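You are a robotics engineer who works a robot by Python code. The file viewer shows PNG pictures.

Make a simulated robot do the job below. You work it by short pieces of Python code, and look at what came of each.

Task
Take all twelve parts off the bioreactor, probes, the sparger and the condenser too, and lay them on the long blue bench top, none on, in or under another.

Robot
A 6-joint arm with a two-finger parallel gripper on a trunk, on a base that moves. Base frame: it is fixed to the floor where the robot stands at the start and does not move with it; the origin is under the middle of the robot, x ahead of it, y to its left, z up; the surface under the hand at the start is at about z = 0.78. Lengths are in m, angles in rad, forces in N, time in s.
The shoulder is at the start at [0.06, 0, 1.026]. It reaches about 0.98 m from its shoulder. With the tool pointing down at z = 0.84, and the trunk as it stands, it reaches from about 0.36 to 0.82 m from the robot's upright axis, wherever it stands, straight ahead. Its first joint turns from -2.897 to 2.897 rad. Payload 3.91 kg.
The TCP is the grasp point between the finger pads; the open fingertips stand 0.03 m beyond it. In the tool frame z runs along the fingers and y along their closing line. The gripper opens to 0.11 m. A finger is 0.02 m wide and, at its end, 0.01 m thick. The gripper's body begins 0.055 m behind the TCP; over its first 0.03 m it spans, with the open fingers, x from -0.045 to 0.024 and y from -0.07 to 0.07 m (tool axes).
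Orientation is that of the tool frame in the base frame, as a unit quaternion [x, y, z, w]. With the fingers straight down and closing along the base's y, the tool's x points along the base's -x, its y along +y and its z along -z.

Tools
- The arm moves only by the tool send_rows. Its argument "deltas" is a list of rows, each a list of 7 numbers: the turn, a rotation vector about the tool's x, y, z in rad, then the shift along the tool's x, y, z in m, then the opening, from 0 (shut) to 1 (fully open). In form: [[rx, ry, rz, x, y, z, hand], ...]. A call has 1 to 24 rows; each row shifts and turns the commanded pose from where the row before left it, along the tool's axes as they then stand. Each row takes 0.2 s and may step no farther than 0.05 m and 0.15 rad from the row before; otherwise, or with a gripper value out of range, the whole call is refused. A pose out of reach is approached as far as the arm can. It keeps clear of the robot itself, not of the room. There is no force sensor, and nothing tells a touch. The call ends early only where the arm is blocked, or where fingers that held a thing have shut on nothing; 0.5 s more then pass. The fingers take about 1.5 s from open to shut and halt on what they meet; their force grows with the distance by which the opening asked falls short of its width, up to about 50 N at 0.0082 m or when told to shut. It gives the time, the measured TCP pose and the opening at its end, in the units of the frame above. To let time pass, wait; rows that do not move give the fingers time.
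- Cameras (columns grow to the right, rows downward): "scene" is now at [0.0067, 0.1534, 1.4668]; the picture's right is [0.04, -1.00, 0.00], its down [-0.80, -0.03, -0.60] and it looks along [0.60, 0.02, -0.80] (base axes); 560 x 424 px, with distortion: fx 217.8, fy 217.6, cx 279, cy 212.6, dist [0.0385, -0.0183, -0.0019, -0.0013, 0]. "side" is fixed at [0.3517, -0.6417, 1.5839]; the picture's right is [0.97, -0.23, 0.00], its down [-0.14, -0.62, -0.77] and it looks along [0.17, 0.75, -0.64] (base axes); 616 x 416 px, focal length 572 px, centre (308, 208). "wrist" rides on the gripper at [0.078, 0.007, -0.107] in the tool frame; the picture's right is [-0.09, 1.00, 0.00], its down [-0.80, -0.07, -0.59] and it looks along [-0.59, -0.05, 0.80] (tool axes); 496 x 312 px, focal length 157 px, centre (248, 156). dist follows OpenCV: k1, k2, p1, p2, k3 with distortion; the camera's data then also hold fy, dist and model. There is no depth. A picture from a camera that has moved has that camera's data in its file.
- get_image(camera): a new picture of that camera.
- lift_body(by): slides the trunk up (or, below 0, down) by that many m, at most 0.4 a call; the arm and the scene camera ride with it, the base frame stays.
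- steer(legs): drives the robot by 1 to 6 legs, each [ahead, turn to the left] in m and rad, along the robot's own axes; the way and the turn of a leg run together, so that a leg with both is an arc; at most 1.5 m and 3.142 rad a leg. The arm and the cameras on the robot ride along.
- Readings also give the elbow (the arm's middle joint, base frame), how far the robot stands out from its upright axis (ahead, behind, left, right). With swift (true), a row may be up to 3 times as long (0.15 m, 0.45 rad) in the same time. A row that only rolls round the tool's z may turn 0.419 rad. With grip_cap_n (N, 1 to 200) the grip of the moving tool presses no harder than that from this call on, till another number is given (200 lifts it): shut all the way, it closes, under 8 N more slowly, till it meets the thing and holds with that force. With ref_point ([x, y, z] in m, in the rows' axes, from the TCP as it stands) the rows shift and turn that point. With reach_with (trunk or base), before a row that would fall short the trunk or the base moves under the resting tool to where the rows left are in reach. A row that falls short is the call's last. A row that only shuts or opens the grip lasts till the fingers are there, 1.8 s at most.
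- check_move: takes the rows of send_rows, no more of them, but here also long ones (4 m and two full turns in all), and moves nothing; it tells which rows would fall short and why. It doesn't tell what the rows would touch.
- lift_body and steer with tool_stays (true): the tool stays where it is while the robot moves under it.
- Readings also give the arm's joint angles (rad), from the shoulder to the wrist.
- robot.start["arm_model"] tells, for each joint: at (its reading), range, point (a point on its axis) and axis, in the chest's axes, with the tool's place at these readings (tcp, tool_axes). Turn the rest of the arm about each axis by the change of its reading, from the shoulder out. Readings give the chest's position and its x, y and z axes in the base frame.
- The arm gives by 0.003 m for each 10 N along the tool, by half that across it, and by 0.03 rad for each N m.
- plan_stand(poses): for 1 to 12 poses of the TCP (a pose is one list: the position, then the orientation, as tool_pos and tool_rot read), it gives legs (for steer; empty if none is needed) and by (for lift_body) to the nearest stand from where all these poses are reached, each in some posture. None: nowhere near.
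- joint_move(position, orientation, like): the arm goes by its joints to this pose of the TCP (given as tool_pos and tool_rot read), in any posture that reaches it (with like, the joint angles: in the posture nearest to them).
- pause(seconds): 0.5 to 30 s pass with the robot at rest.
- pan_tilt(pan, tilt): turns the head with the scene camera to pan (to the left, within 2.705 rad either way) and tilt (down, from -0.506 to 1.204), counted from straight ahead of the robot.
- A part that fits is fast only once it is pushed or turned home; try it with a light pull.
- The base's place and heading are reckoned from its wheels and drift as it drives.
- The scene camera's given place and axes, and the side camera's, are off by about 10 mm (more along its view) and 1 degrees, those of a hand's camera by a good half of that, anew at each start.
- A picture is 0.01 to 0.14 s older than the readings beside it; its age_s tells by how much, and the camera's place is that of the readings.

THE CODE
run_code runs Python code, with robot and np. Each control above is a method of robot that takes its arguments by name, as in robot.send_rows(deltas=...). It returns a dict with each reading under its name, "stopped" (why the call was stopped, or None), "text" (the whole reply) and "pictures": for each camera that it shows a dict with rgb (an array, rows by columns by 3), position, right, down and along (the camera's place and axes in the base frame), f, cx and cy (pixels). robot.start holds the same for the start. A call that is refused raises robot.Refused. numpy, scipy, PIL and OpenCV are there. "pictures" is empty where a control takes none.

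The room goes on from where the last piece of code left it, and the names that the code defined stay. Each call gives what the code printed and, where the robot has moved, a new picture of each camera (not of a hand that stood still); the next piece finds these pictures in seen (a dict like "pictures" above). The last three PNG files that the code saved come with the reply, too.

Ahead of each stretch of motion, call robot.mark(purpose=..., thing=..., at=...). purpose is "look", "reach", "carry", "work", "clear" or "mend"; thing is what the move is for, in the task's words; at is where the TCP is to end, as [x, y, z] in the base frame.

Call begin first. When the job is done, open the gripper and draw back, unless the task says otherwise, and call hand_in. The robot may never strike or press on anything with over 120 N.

Request:
begin()

```text
The code runs in /workdir/runs/start0.
time: 0.0
tool_pos: [0.3895, -0.0041, 1.2437]
tool_rot: [0.0, 1.0, -0.001, 0.0]
grip_width: 0.1099
joint angles: [0.016, -0.195, 0.0, 1.806, 0.0, 1.531, -0.016]
elbow: [0.0201, 0.0012, 1.422]
trunk travel left (down, up): [-0.451, 0.159]
robot x, y, heading: [0.0037, 0.0009, 0.002]
stands out: [0.436, 0.26, 0.263, 0.263]
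chest position: [-0.0011, 0.0005, 1.0254]
chest axes: [[1.0, 0.0, 0.0], [0.0, 1.0, 0.0], [0.0, 0.0, 1.0]]
head pan, tilt: [0.04, 0.925]
at 0 s; pictures: scene, wrist, side
```

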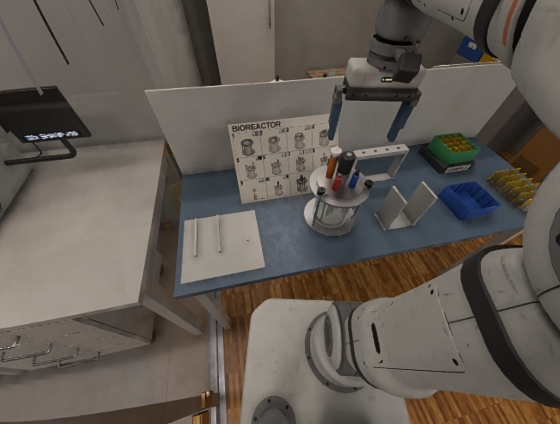

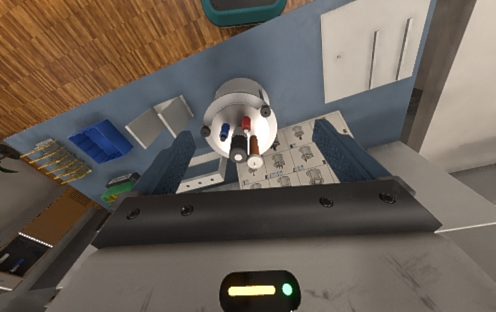

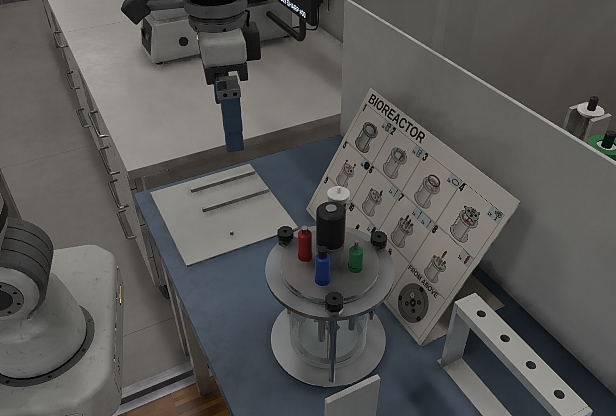

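```python
from PIL import Image
import cv2
s=robot.start
print(s.keys())
for k,v in s.items():
    if k not in('pictures','text'): print(k,v)
for c,p in s['pictures'].items():
    print(c,{k:(v if k!='rgb' else v.shape) for k,v in p.items()})
def crop(p,box,sc,name):
    im=Image.fromarray(p['rgb'] if isinstance(p,dict) else p).crop(box)
    im=im.resize((int(im.width*sc),int(im.height*sc)),Image.LANCZOS); im.save(name)
crop(s['pictures']['side'],(290,70,540,360),4,'a.png')
crop(s['pictures']['side'],(240,170,420,400),5,'b.png')
crop(s['pictures']['scene'],(210,100,450,260),5,'c.png')
```

```text
dict_keys(['stopped', 'text', 'time', 'tool_pos', 'tool_rot', 'grip_width', 'joint angles', 'elbow', 'trunk travel left (down, up)', 'robot x, y, heading', 'stands out', 'chest position', 'chest axes', 'head pan, tilt', 'pictures', 'arm_model'])
stopped None
time 0.0
tool_pos [0.3895, -0.0041, 1.2437]
tool_rot [0.0, 1.0, -0.001, 0.0]
grip_width 0.1099
joint angles [0.016, -0.195, 0.0, 1.806, 0.0, 1.531, -0.016]
elbow [0.0201, 0.0012, 1.422]
trunk travel left (down, up) [-0.451, 0.159]
robot x, y, heading [0.0037, 0.0009, 0.002]
stands out [0.436, 0.26, 0.263, 0.263]
chest position [-0.0011, 0.0005, 1.0254]
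chest axes [[1.0, 0.0, 0.0], [0.0, 1.0, 0.0], [0.0, 0.0, 1.0]]
head pan, tilt [0.04, 0.925]
arm_model {'at': [0.01641, -0.19548, 0.0, 1.80572, 0.0, 1.53153, -0.01641], 'range': [[-2.86234, 2.86234], [-1.46608, 2.05949], [0.0, 0.0], [0.03491, 2.56563], [-2.86234, 2.86234], [-2.00713, 2.00713], [-3.00197, 3.00197]], 'point': [[0.06, 0.0, -0.1598], [0.06, 0.0, 0.0002], [0.0367, 0.0004, 0.1179], [0.0194, 0.0006, 0.3999], [0.1391, -0.0013, 0.433], [0.3905, -0.0054, 0.4231], [0.3905, -0.0054, 0.3531]], 'axis': [[0.0, 0.0, -1.0], [0.0163, 0.9999, 0.0], [0.0, 0.0, 0.0], [0.0163, 0.9999, 0.0], [0.9991, -0.0163, -0.0393], [0.0163, 0.9999, 0.0], [0.0, 0.0, -1.0]], 'slides': [False, False, False, False, False, False, False], 'tcp': [0.3905, -0.0054, 0.2181], 'tool_axes': [[-1.0, -0.0001, 0.0], [-0.0001, 1.0, 0.0], [0.0, 0.0, -1.0]]}
scene {'position': array([0.0067, 0.1534, 1.4668]), 'right': array([ 0.0404, -0.9992,  0.    ]), 'down': array([-0.7979, -0.0323, -0.6019]), 'along': array([ 0.6014,  0.0243, -0.7986]), 'f': 217.8, 'cx': 279.0, 'cy': 212.6, 'fy': 217.6, 'dist': array([ 0.0385, -0.0183, -0.0019, -0.0013,  0.    ]), 'model': 'radial', 'age_s': 0.029, 'rgb': (424, 560, 3)}
wrist {'position': array([3.1310e-01, 5.0000e-04, 1.3504e+00]), 'right': array([ 8.850e-02,  9.961e-01, -4.000e-04]), 'down': array([ 0.8008, -0.071 ,  0.5947]), 'along': array([ 0.5923, -0.053 , -0.804 ]), 'f': 157.1, 'cx': 248.0, 'cy': 156.0, 'age_s': 0.04, 'rgb': (312, 496, 3)}
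side {'position': array([ 0.3517, -0.6417,  1.5839]), 'right': array([ 0.9741, -0.2261,  0.    ]), 'down': array([-0.1437, -0.6189, -0.7722]), 'along': array([ 0.1746,  0.7522, -0.6354]), 'f': 571.5, 'cx': 308.0, 'cy': 208.0, 'age_s': 0.025, 'rgb': (416, 616, 3)}
at 0 s; pictures: a.png, b.png, c.png
```

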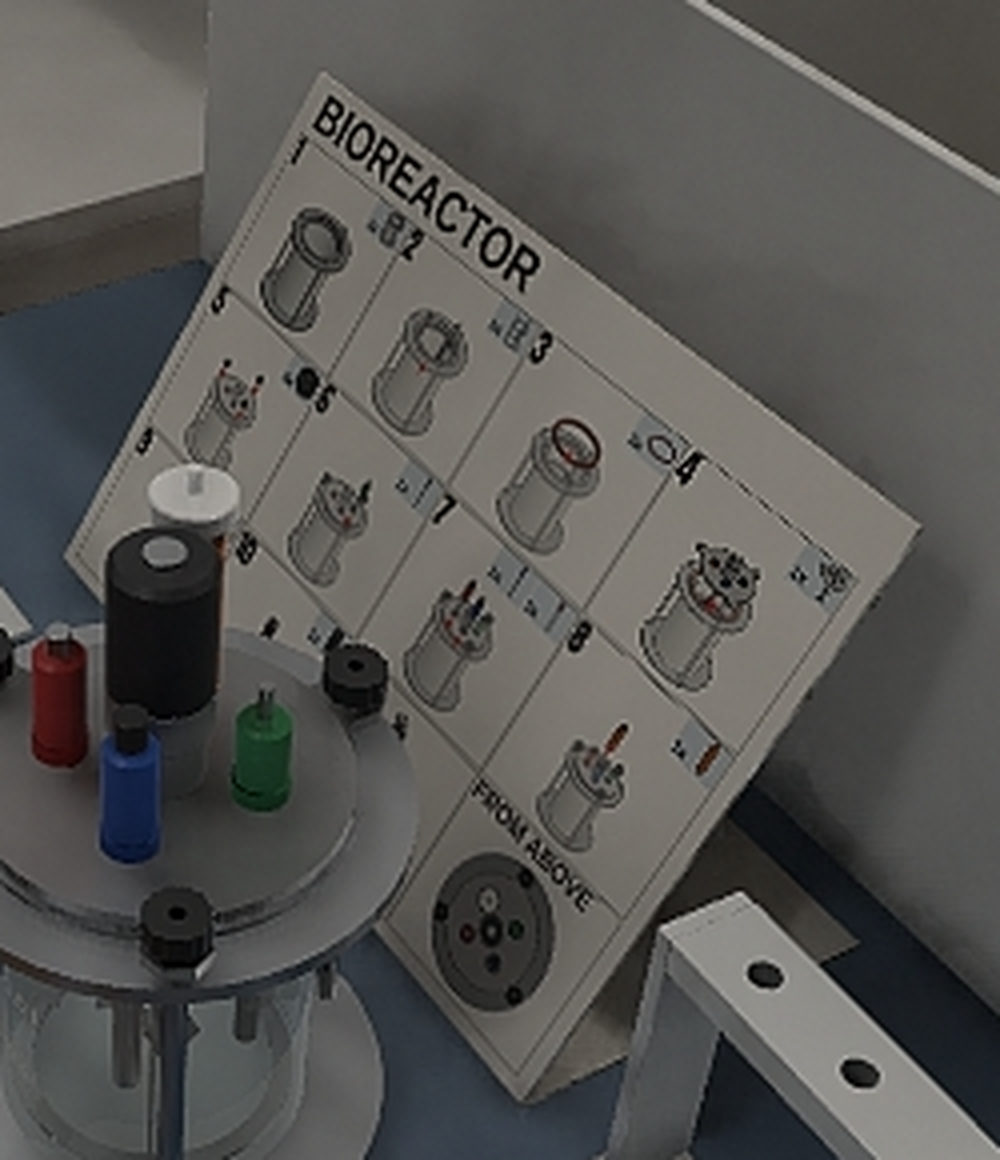

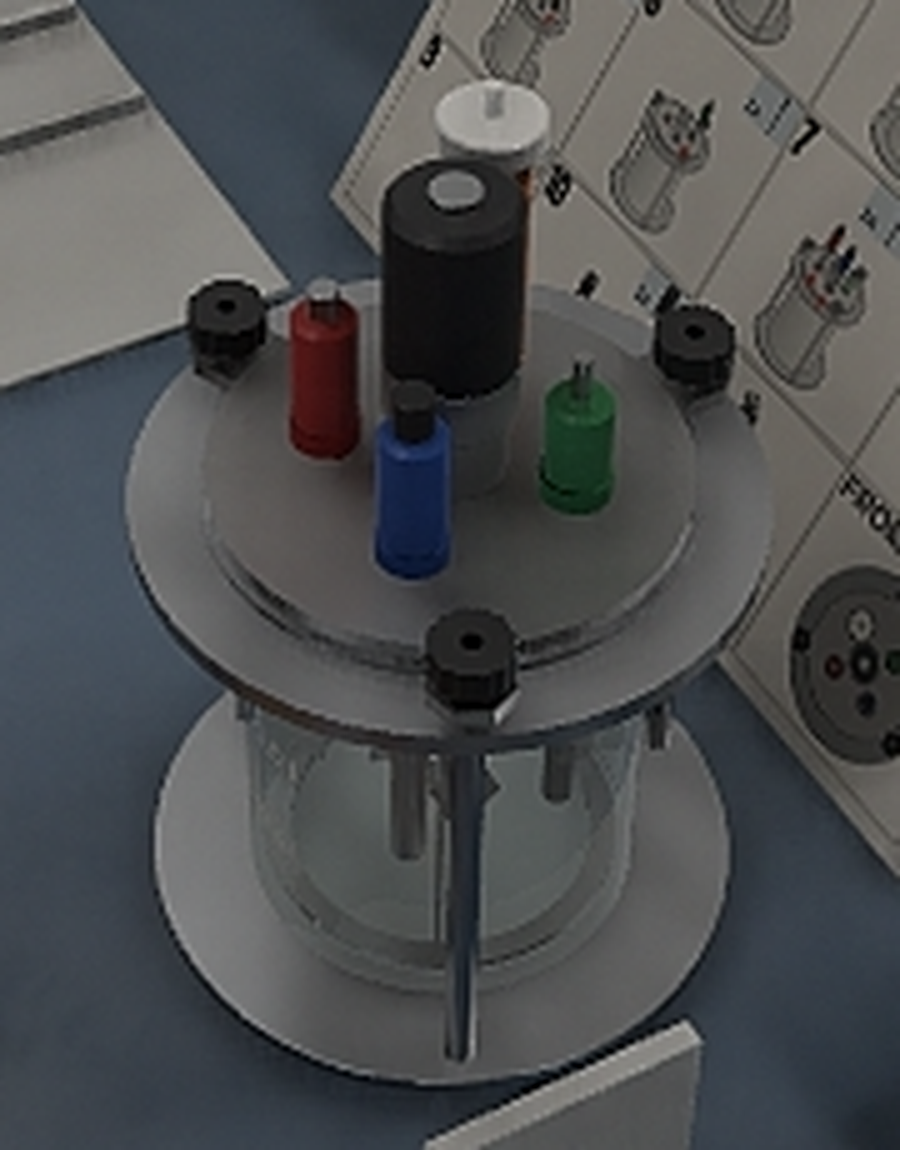

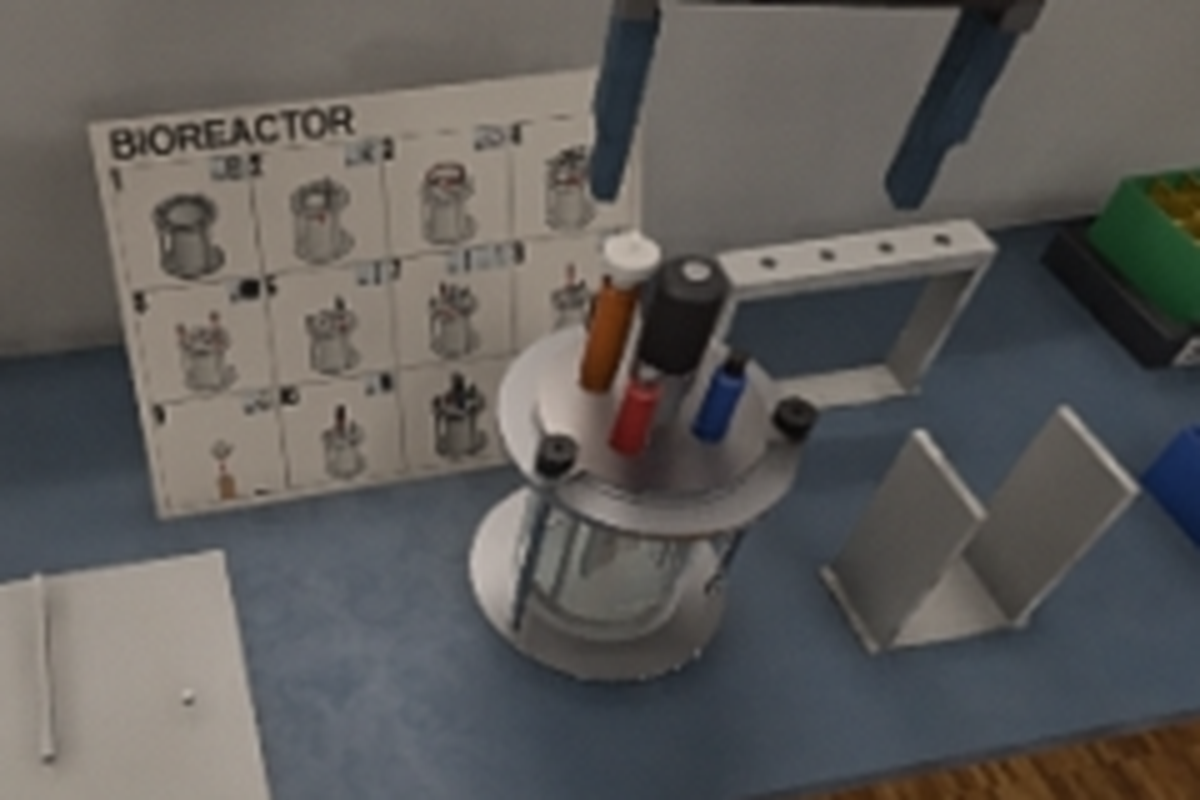

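```python
from scipy.spatial.transform import Rotation as Rot
from PIL import ImageDraw
np.set_printoptions(precision=4,suppress=True,linewidth=160)
P0=s['pictures']
def Kmat(p): return np.array([[p['f'],0,p['cx']],[0,p.get('fy',p['f']),p['cy']],[0,0,1.]])
def Rm(p):
    M=np.array([p['right'],p['down'],p['along']]).T
    U,_,V=np.linalg.svd(M); return U@V
def ray(p,uv):
    d=np.array(p.get('dist',np.zeros(5)),float)
    n=cv2.undistortPoints(np.array([[uv]],float),Kmat(p),d)[0,0]
    v=Rm(p)@np.array([n[0],n[1],1]); return np.array(p['position']),v/np.linalg.norm(v)
def proj(p,X):
    X=np.atleast_2d(X); c=(X-p['position'])@Rm(p)
    d=np.array(p.get('dist',np.zeros(5)),float)
    return cv2.projectPoints(c,np.zeros(3),np.zeros(3),Kmat(p),d)[0][:,0]
def onz(p,uv,z):
    o,v=ray(p,uv); return o+v*(z-o[2])/v[2]
def tri(obs):
    A=np.zeros((3,3));b=np.zeros(3)
    for p,uv in obs:
        o,v=ray(p,uv);M=np.eye(3)-np.outer(v,v);A+=M;b+=M@o
    X=np.linalg.solve(A,b)
    return X,[np.round(proj(p,X)[0]-uv,1) for p,uv in obs]
def gcrop(p,box,sc,name,step=10,gain=1.0,pts=None):
    a=p['rgb'] if isinstance(p,dict) else p
    a=np.clip(a.astype(float)*gain,0,255).astype(np.uint8)
    im=Image.fromarray(a).crop(box)
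    im=im.resize((int(im.width*sc),int(im.height*sc)),Image.BICUBIC)
    d=ImageDraw.Draw(im)
    for u in range((box[0]//step+1)*step,box[2],step):
        x=(u-box[0]+.5)*sc; d.line([(x,0),(x,8)],fill='yellow'); d.text((x-8,9),str(u),fill='yellow')
    for v in range((box[1]//step+1)*step,box[3],step):
        y=(v-box[1]+.5)*sc; d.line([(0,y),(8,y)],fill='yellow'); d.text((10,y-5),str(v),fill='yellow')
    if pts is not None:
        for u,v in pts:
            x=(u-box[0]+.5)*sc;y=(v-box[1]+.5)*sc; d.ellipse([x-1.2,y-1.2,x+1.2,y+1.2],fill='lime')
    im.save(name)
gcrop(P0['wrist'],(170,60,350,200),7,'a.png')
gcrop(P0['scene'],(290,135,400,245),9,'b.png',gain=1.3)
gcrop(P0['side'],(255,175,405,395),6,'c.png',gain=1.5)
```

```text
at 0 s; pictures: a.png, b.png, c.png
```

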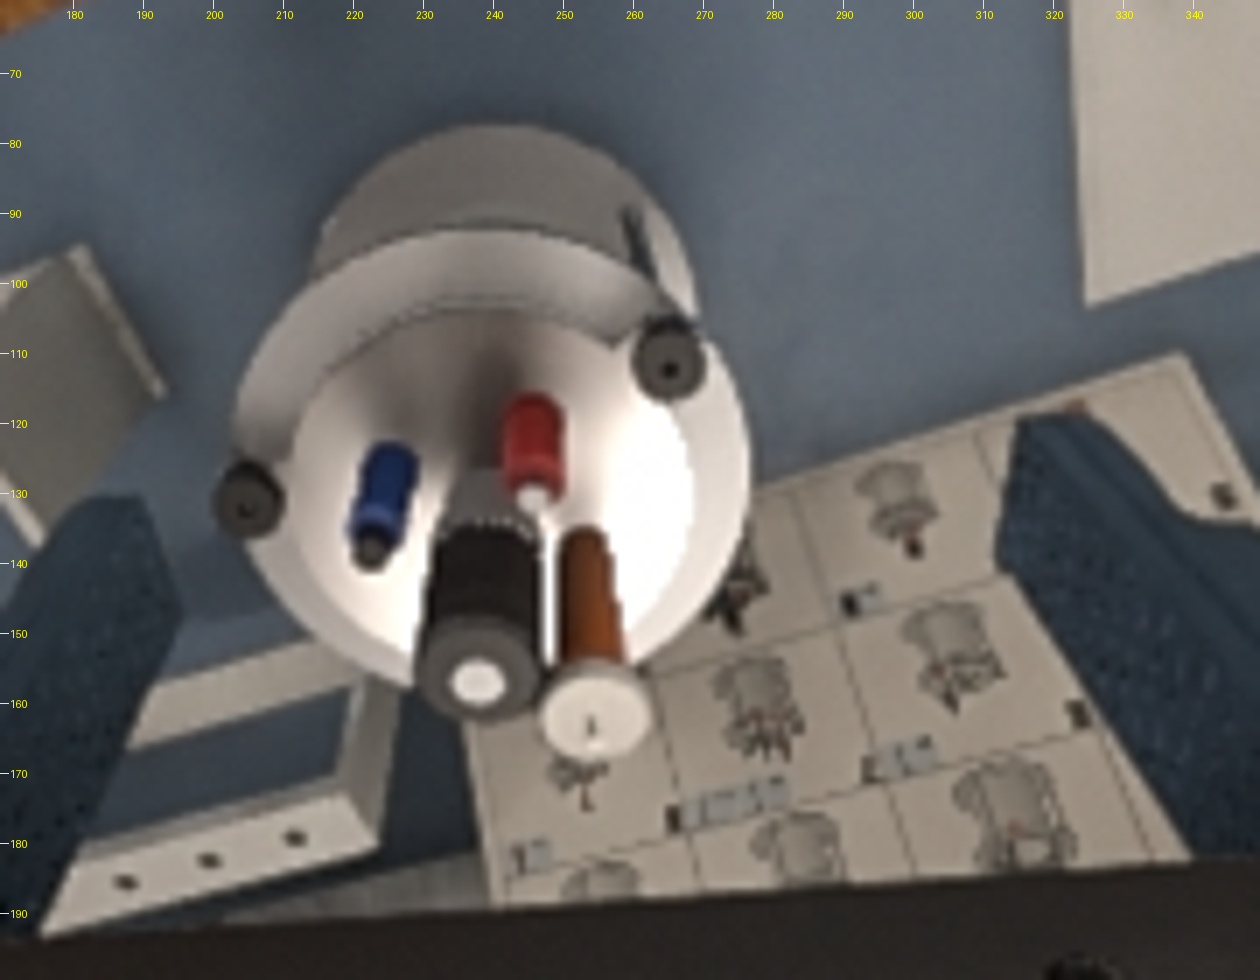

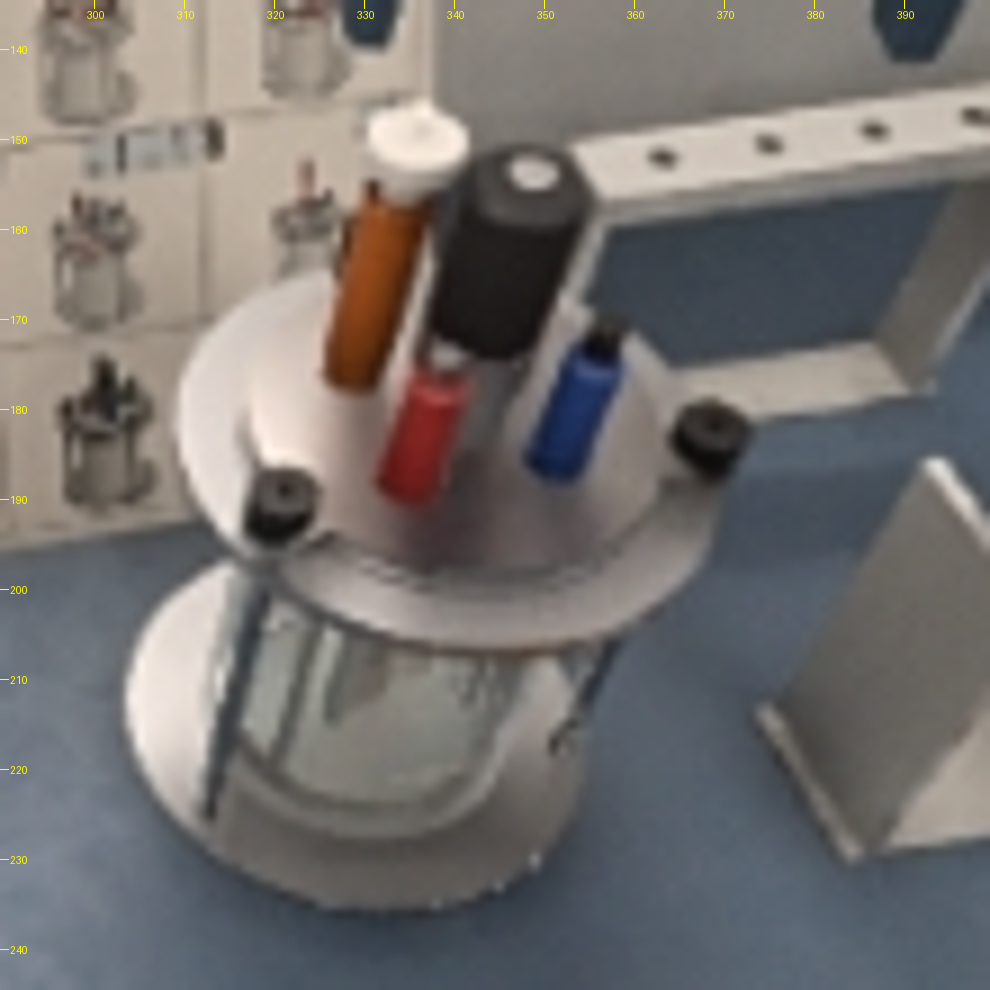

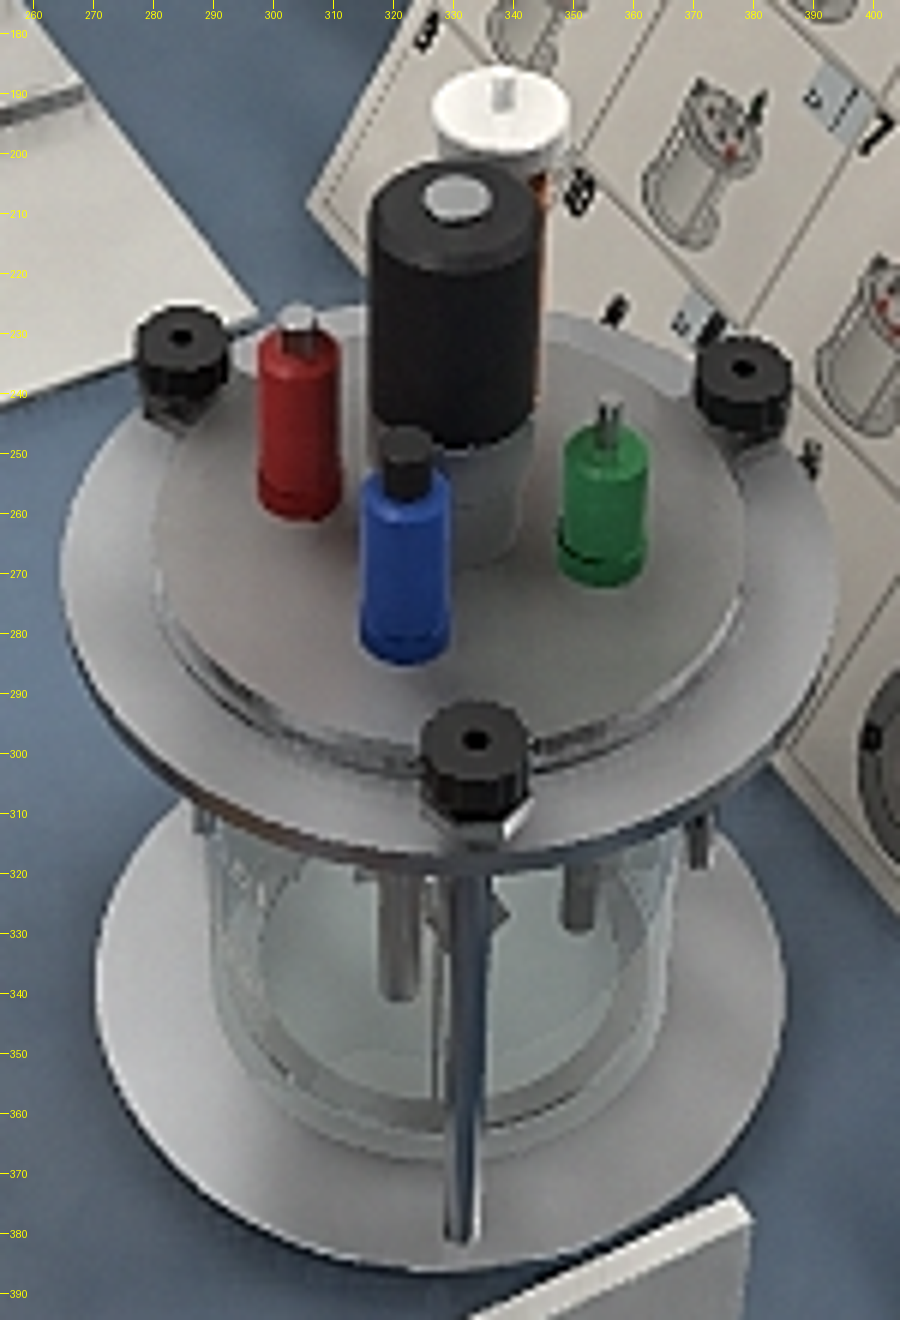

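```python
W,S,D=P0['wrist'],P0['scene'],P0['side']
F={'motor':{'w':(237.9,156.7),'s':(348.8,153.8),'d':(330.6,207.5)},
'nutL':{'w':(265.2,112.2),'s':(321.0,189.2),'d':(284.6,230.6)},
'nutR':{'w':(204.5,132.2),'s':(369.0,181.9),'d':(333.8,297.8)},
'red':{'w':(245.7,130.5),'s':(339.3,173.8),'d':(304.3,227.4)},
'blue':{'w':(222.5,138.4),'s':(356.9,170.8),'d':(322.3,247.8)},
'filter':{'w':(254.6,162.2),'s':(336,150.1),'d':(338,192.5)},
'matFR':{'w':(324.6,103.2),'s':(254.3,210),'d':(298,227.5)},
'boardBL':{'w':(338.5,109.8),'s':(241.6,203.2),'d':(305.5,209)},
}
C={'w':W,'s':S,'d':D}
for k,o in F.items():
    print(k,*tri([(C[c],uv) for c,uv in o.items()]))
gcrop(S,(160,130,340,310),6,'a.png')
gcrop(S,(340,110,560,270),6,'b.png')
gcrop(D,(120,60,320,290),5,'c.png',gain=1.3)
```

```text
motor [ 0.5264 -0.0339  1.0646] [array([3.4, 0.8]), array([2.7, 0.7]), array([0.3, 0.3])]
nutL [0.4686 0.0365 0.9712] [array([2.6, 2.6]), array([2. , 1.8]), array([-1.1,  0.1])]
nutR [ 0.5076 -0.1222  0.9733] [array([4.7, 1.7]), array([4. , 0.8]), array([-1.4,  0.6])]
red [ 0.4908 -0.0132  1.0163] [array([3.2, 2.3]), array([2.5, 1.7]), array([-0.7,  0.1])]
blue [ 0.5041 -0.0682  1.0206] [array([4.4, 1.9]), array([3.4, 0.9]), array([-1.1,  0.9])]
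filter [0.5475 0.0014 1.0612] [array([2.6, 0.4]), array([1.9, 0.6]), array([0.5, 0.4])]
matFR [0.5378 0.272  0.7625] [array([0.6, 2.6]), array([0.8, 1.7]), array([-1.7, -0.2])]
boardBL [0.5675 0.328  0.7653] [array([0.3, 2.6]), array([0.7, 1.9]), array([-1.5, -0.6])]
at 0 s; pictures: a.png, b.png, c.png
```

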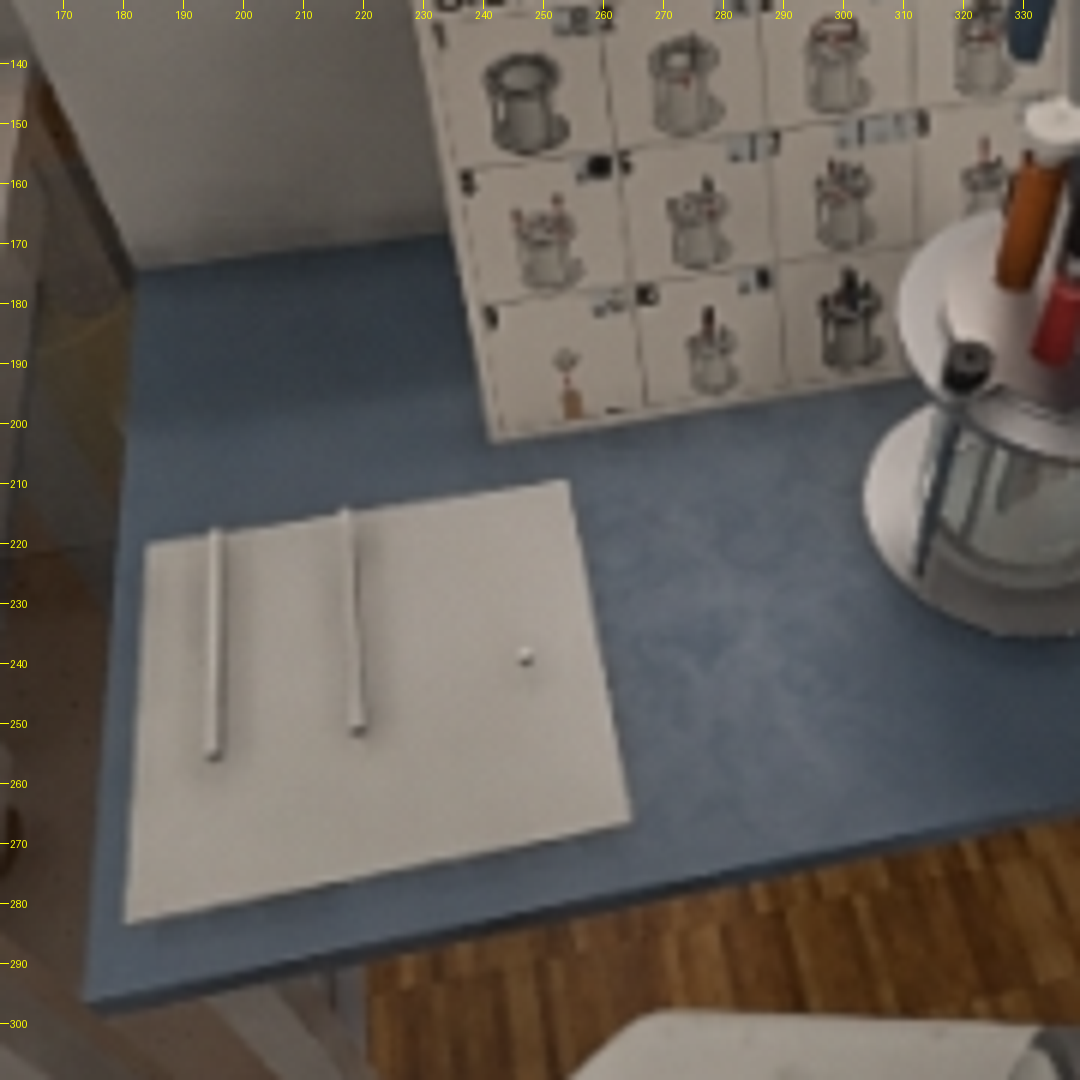

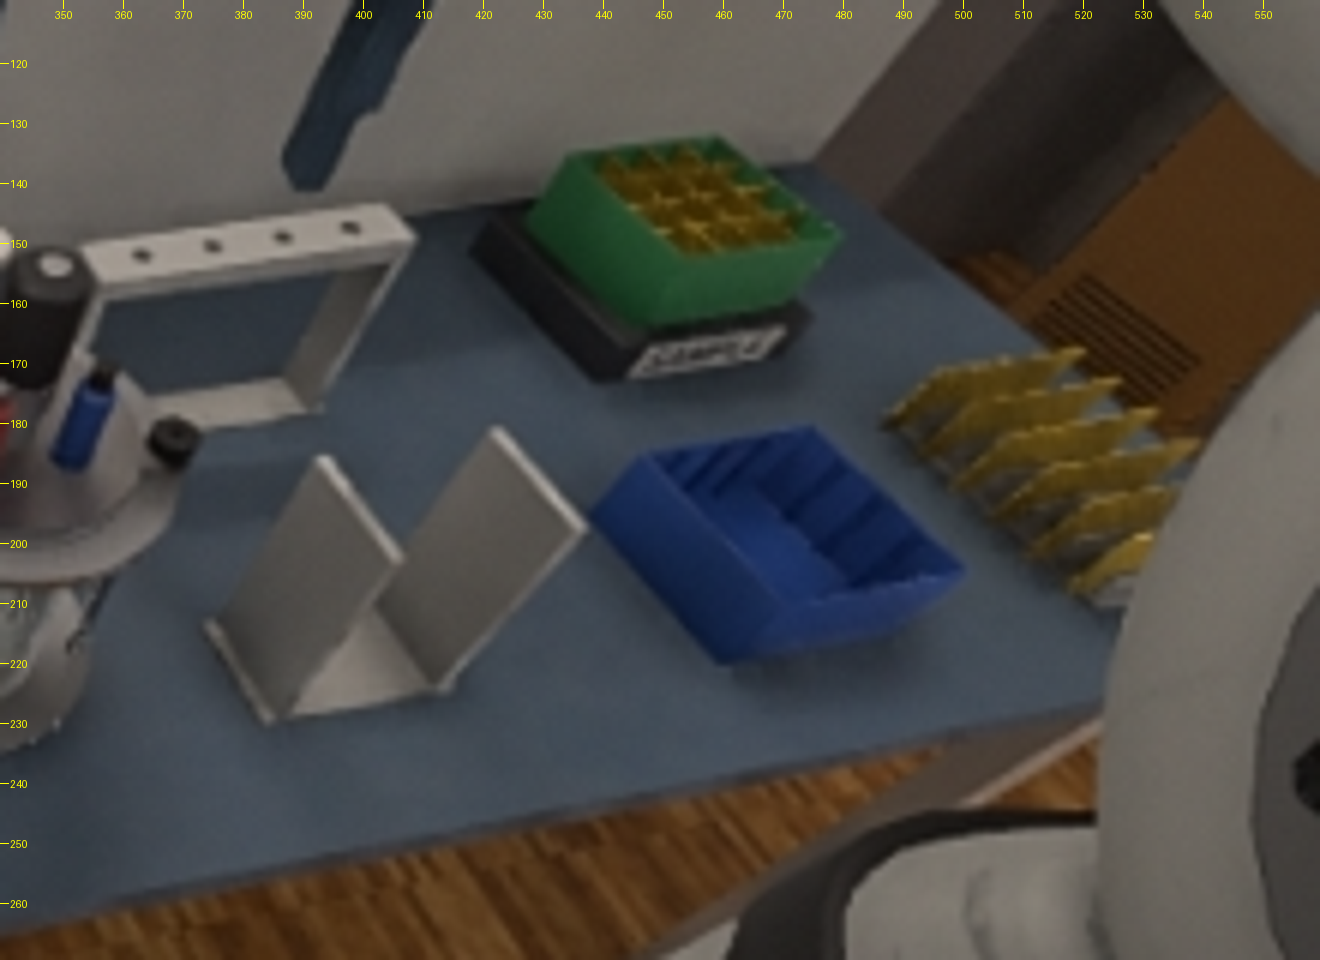

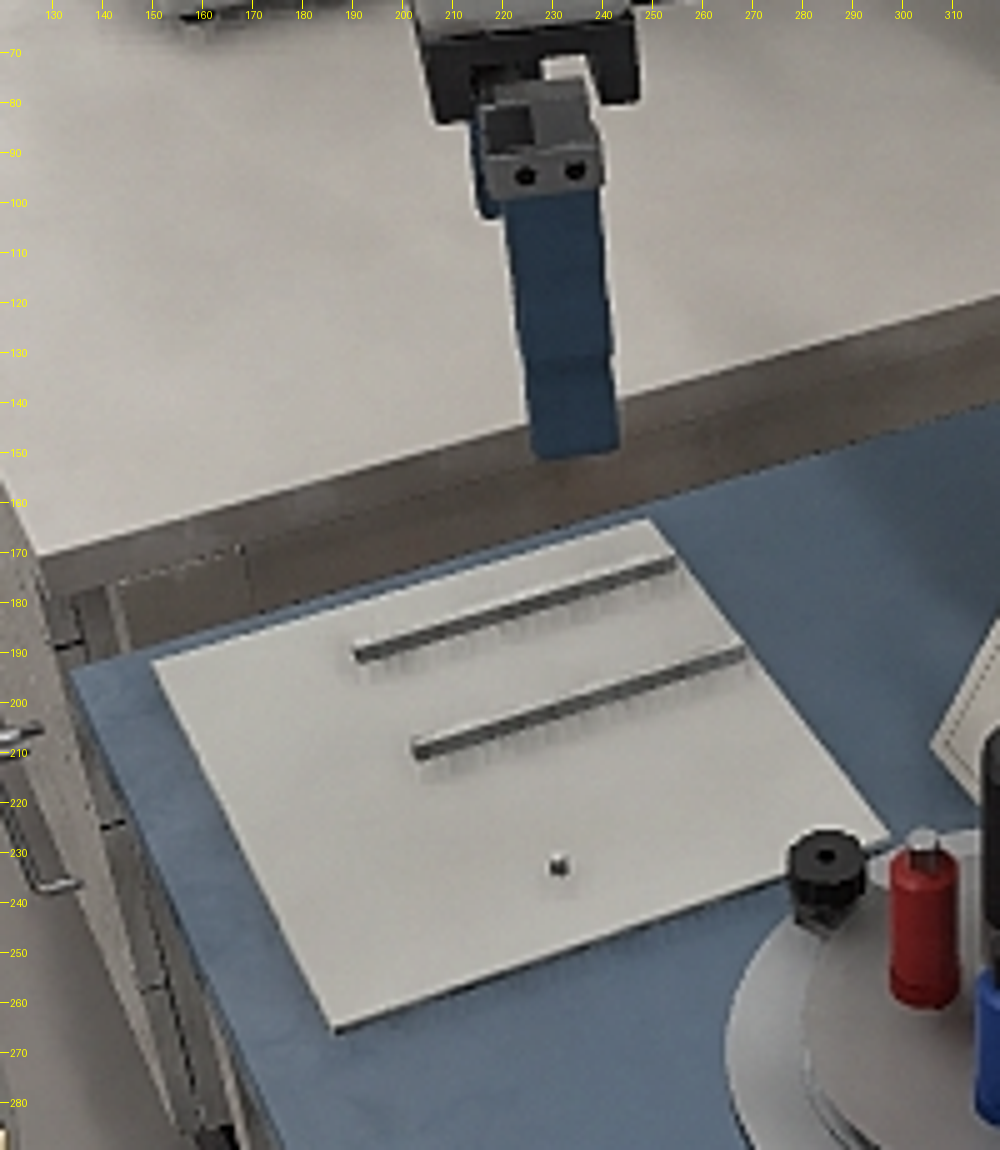

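```python
gcrop(W,(300,0,450,150),7,'a.png')
gcrop(W,(100,80,250,220),7,'b.png',gain=1.4)
gcrop(D,(310,270,616,416),4,'c.png',gain=1.4)
```

```text
at 0 s; pictures: a.png, b.png, c.png
```

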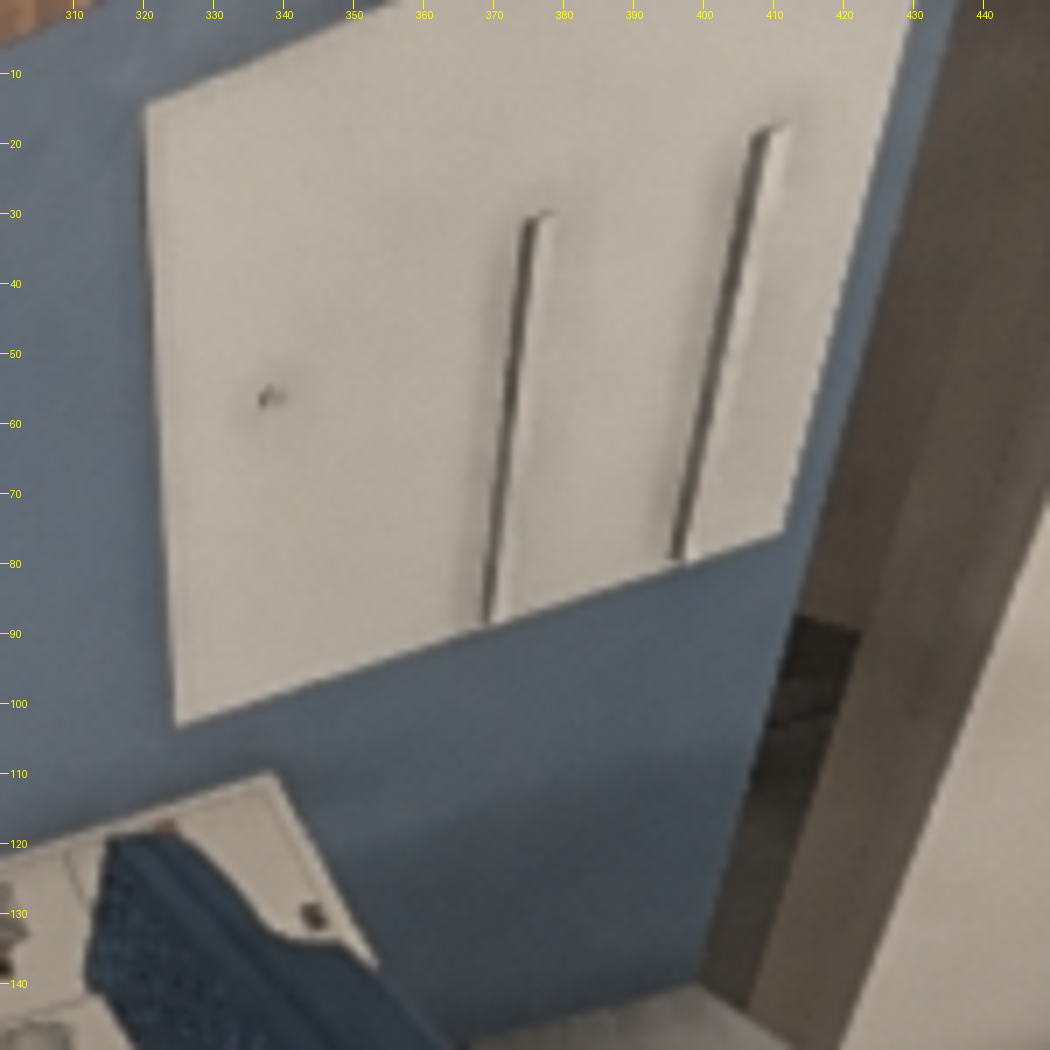

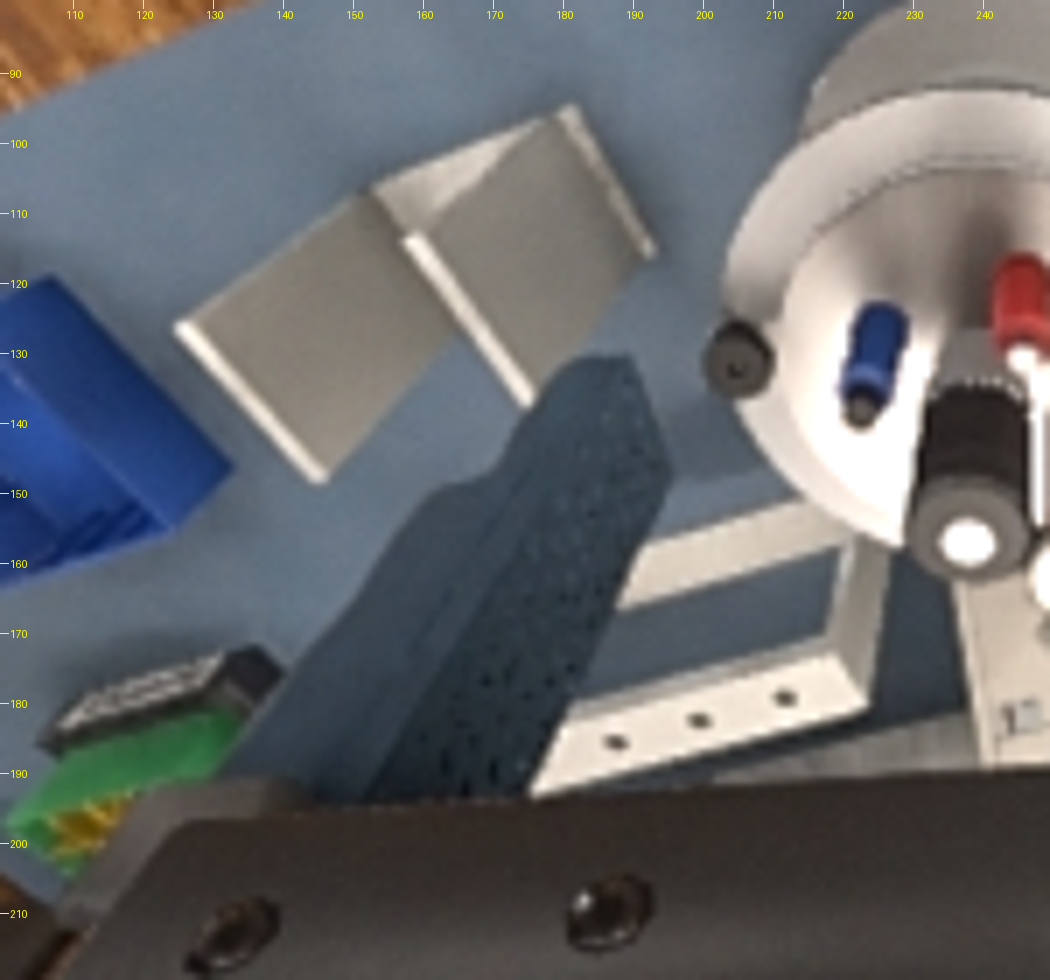

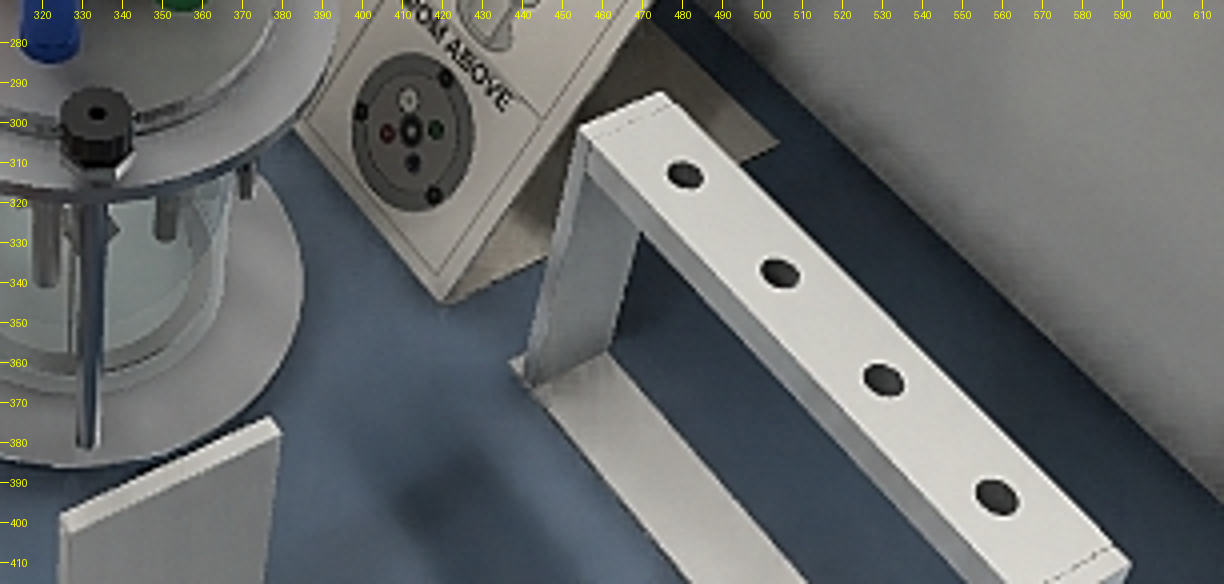

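```python
src=np.float32([[290+322/4,70+72/4],[290+921/4,70+526/4],[290+522/4,70+1102/4],[290+65/4,70+555/4]])-0.5
Hh=cv2.getPerspectiveTransform(src,np.float32([[0,0],[1500,0],[1500,1200],[0,1200]]))
ims=[robot.get_image(camera='side')['pictures']['side']['rgb'].astype(float) for i in range(6)]
Dav=np.mean(ims,0)
o=cv2.warpPerspective(np.clip(Dav*1.7,0,255).astype(np.uint8),Hh,(1500,1200),flags=cv2.INTER_CUBIC)
Image.fromarray(o).save('a.png')
gcrop(S,(315,55,435,150),9,'b.png',gain=1.4)
gcrop(Dav,(265,290,395,395),9,'c.png',gain=1.7)
```

```text
at 0 s; pictures: a.png, b.png, c.png
```

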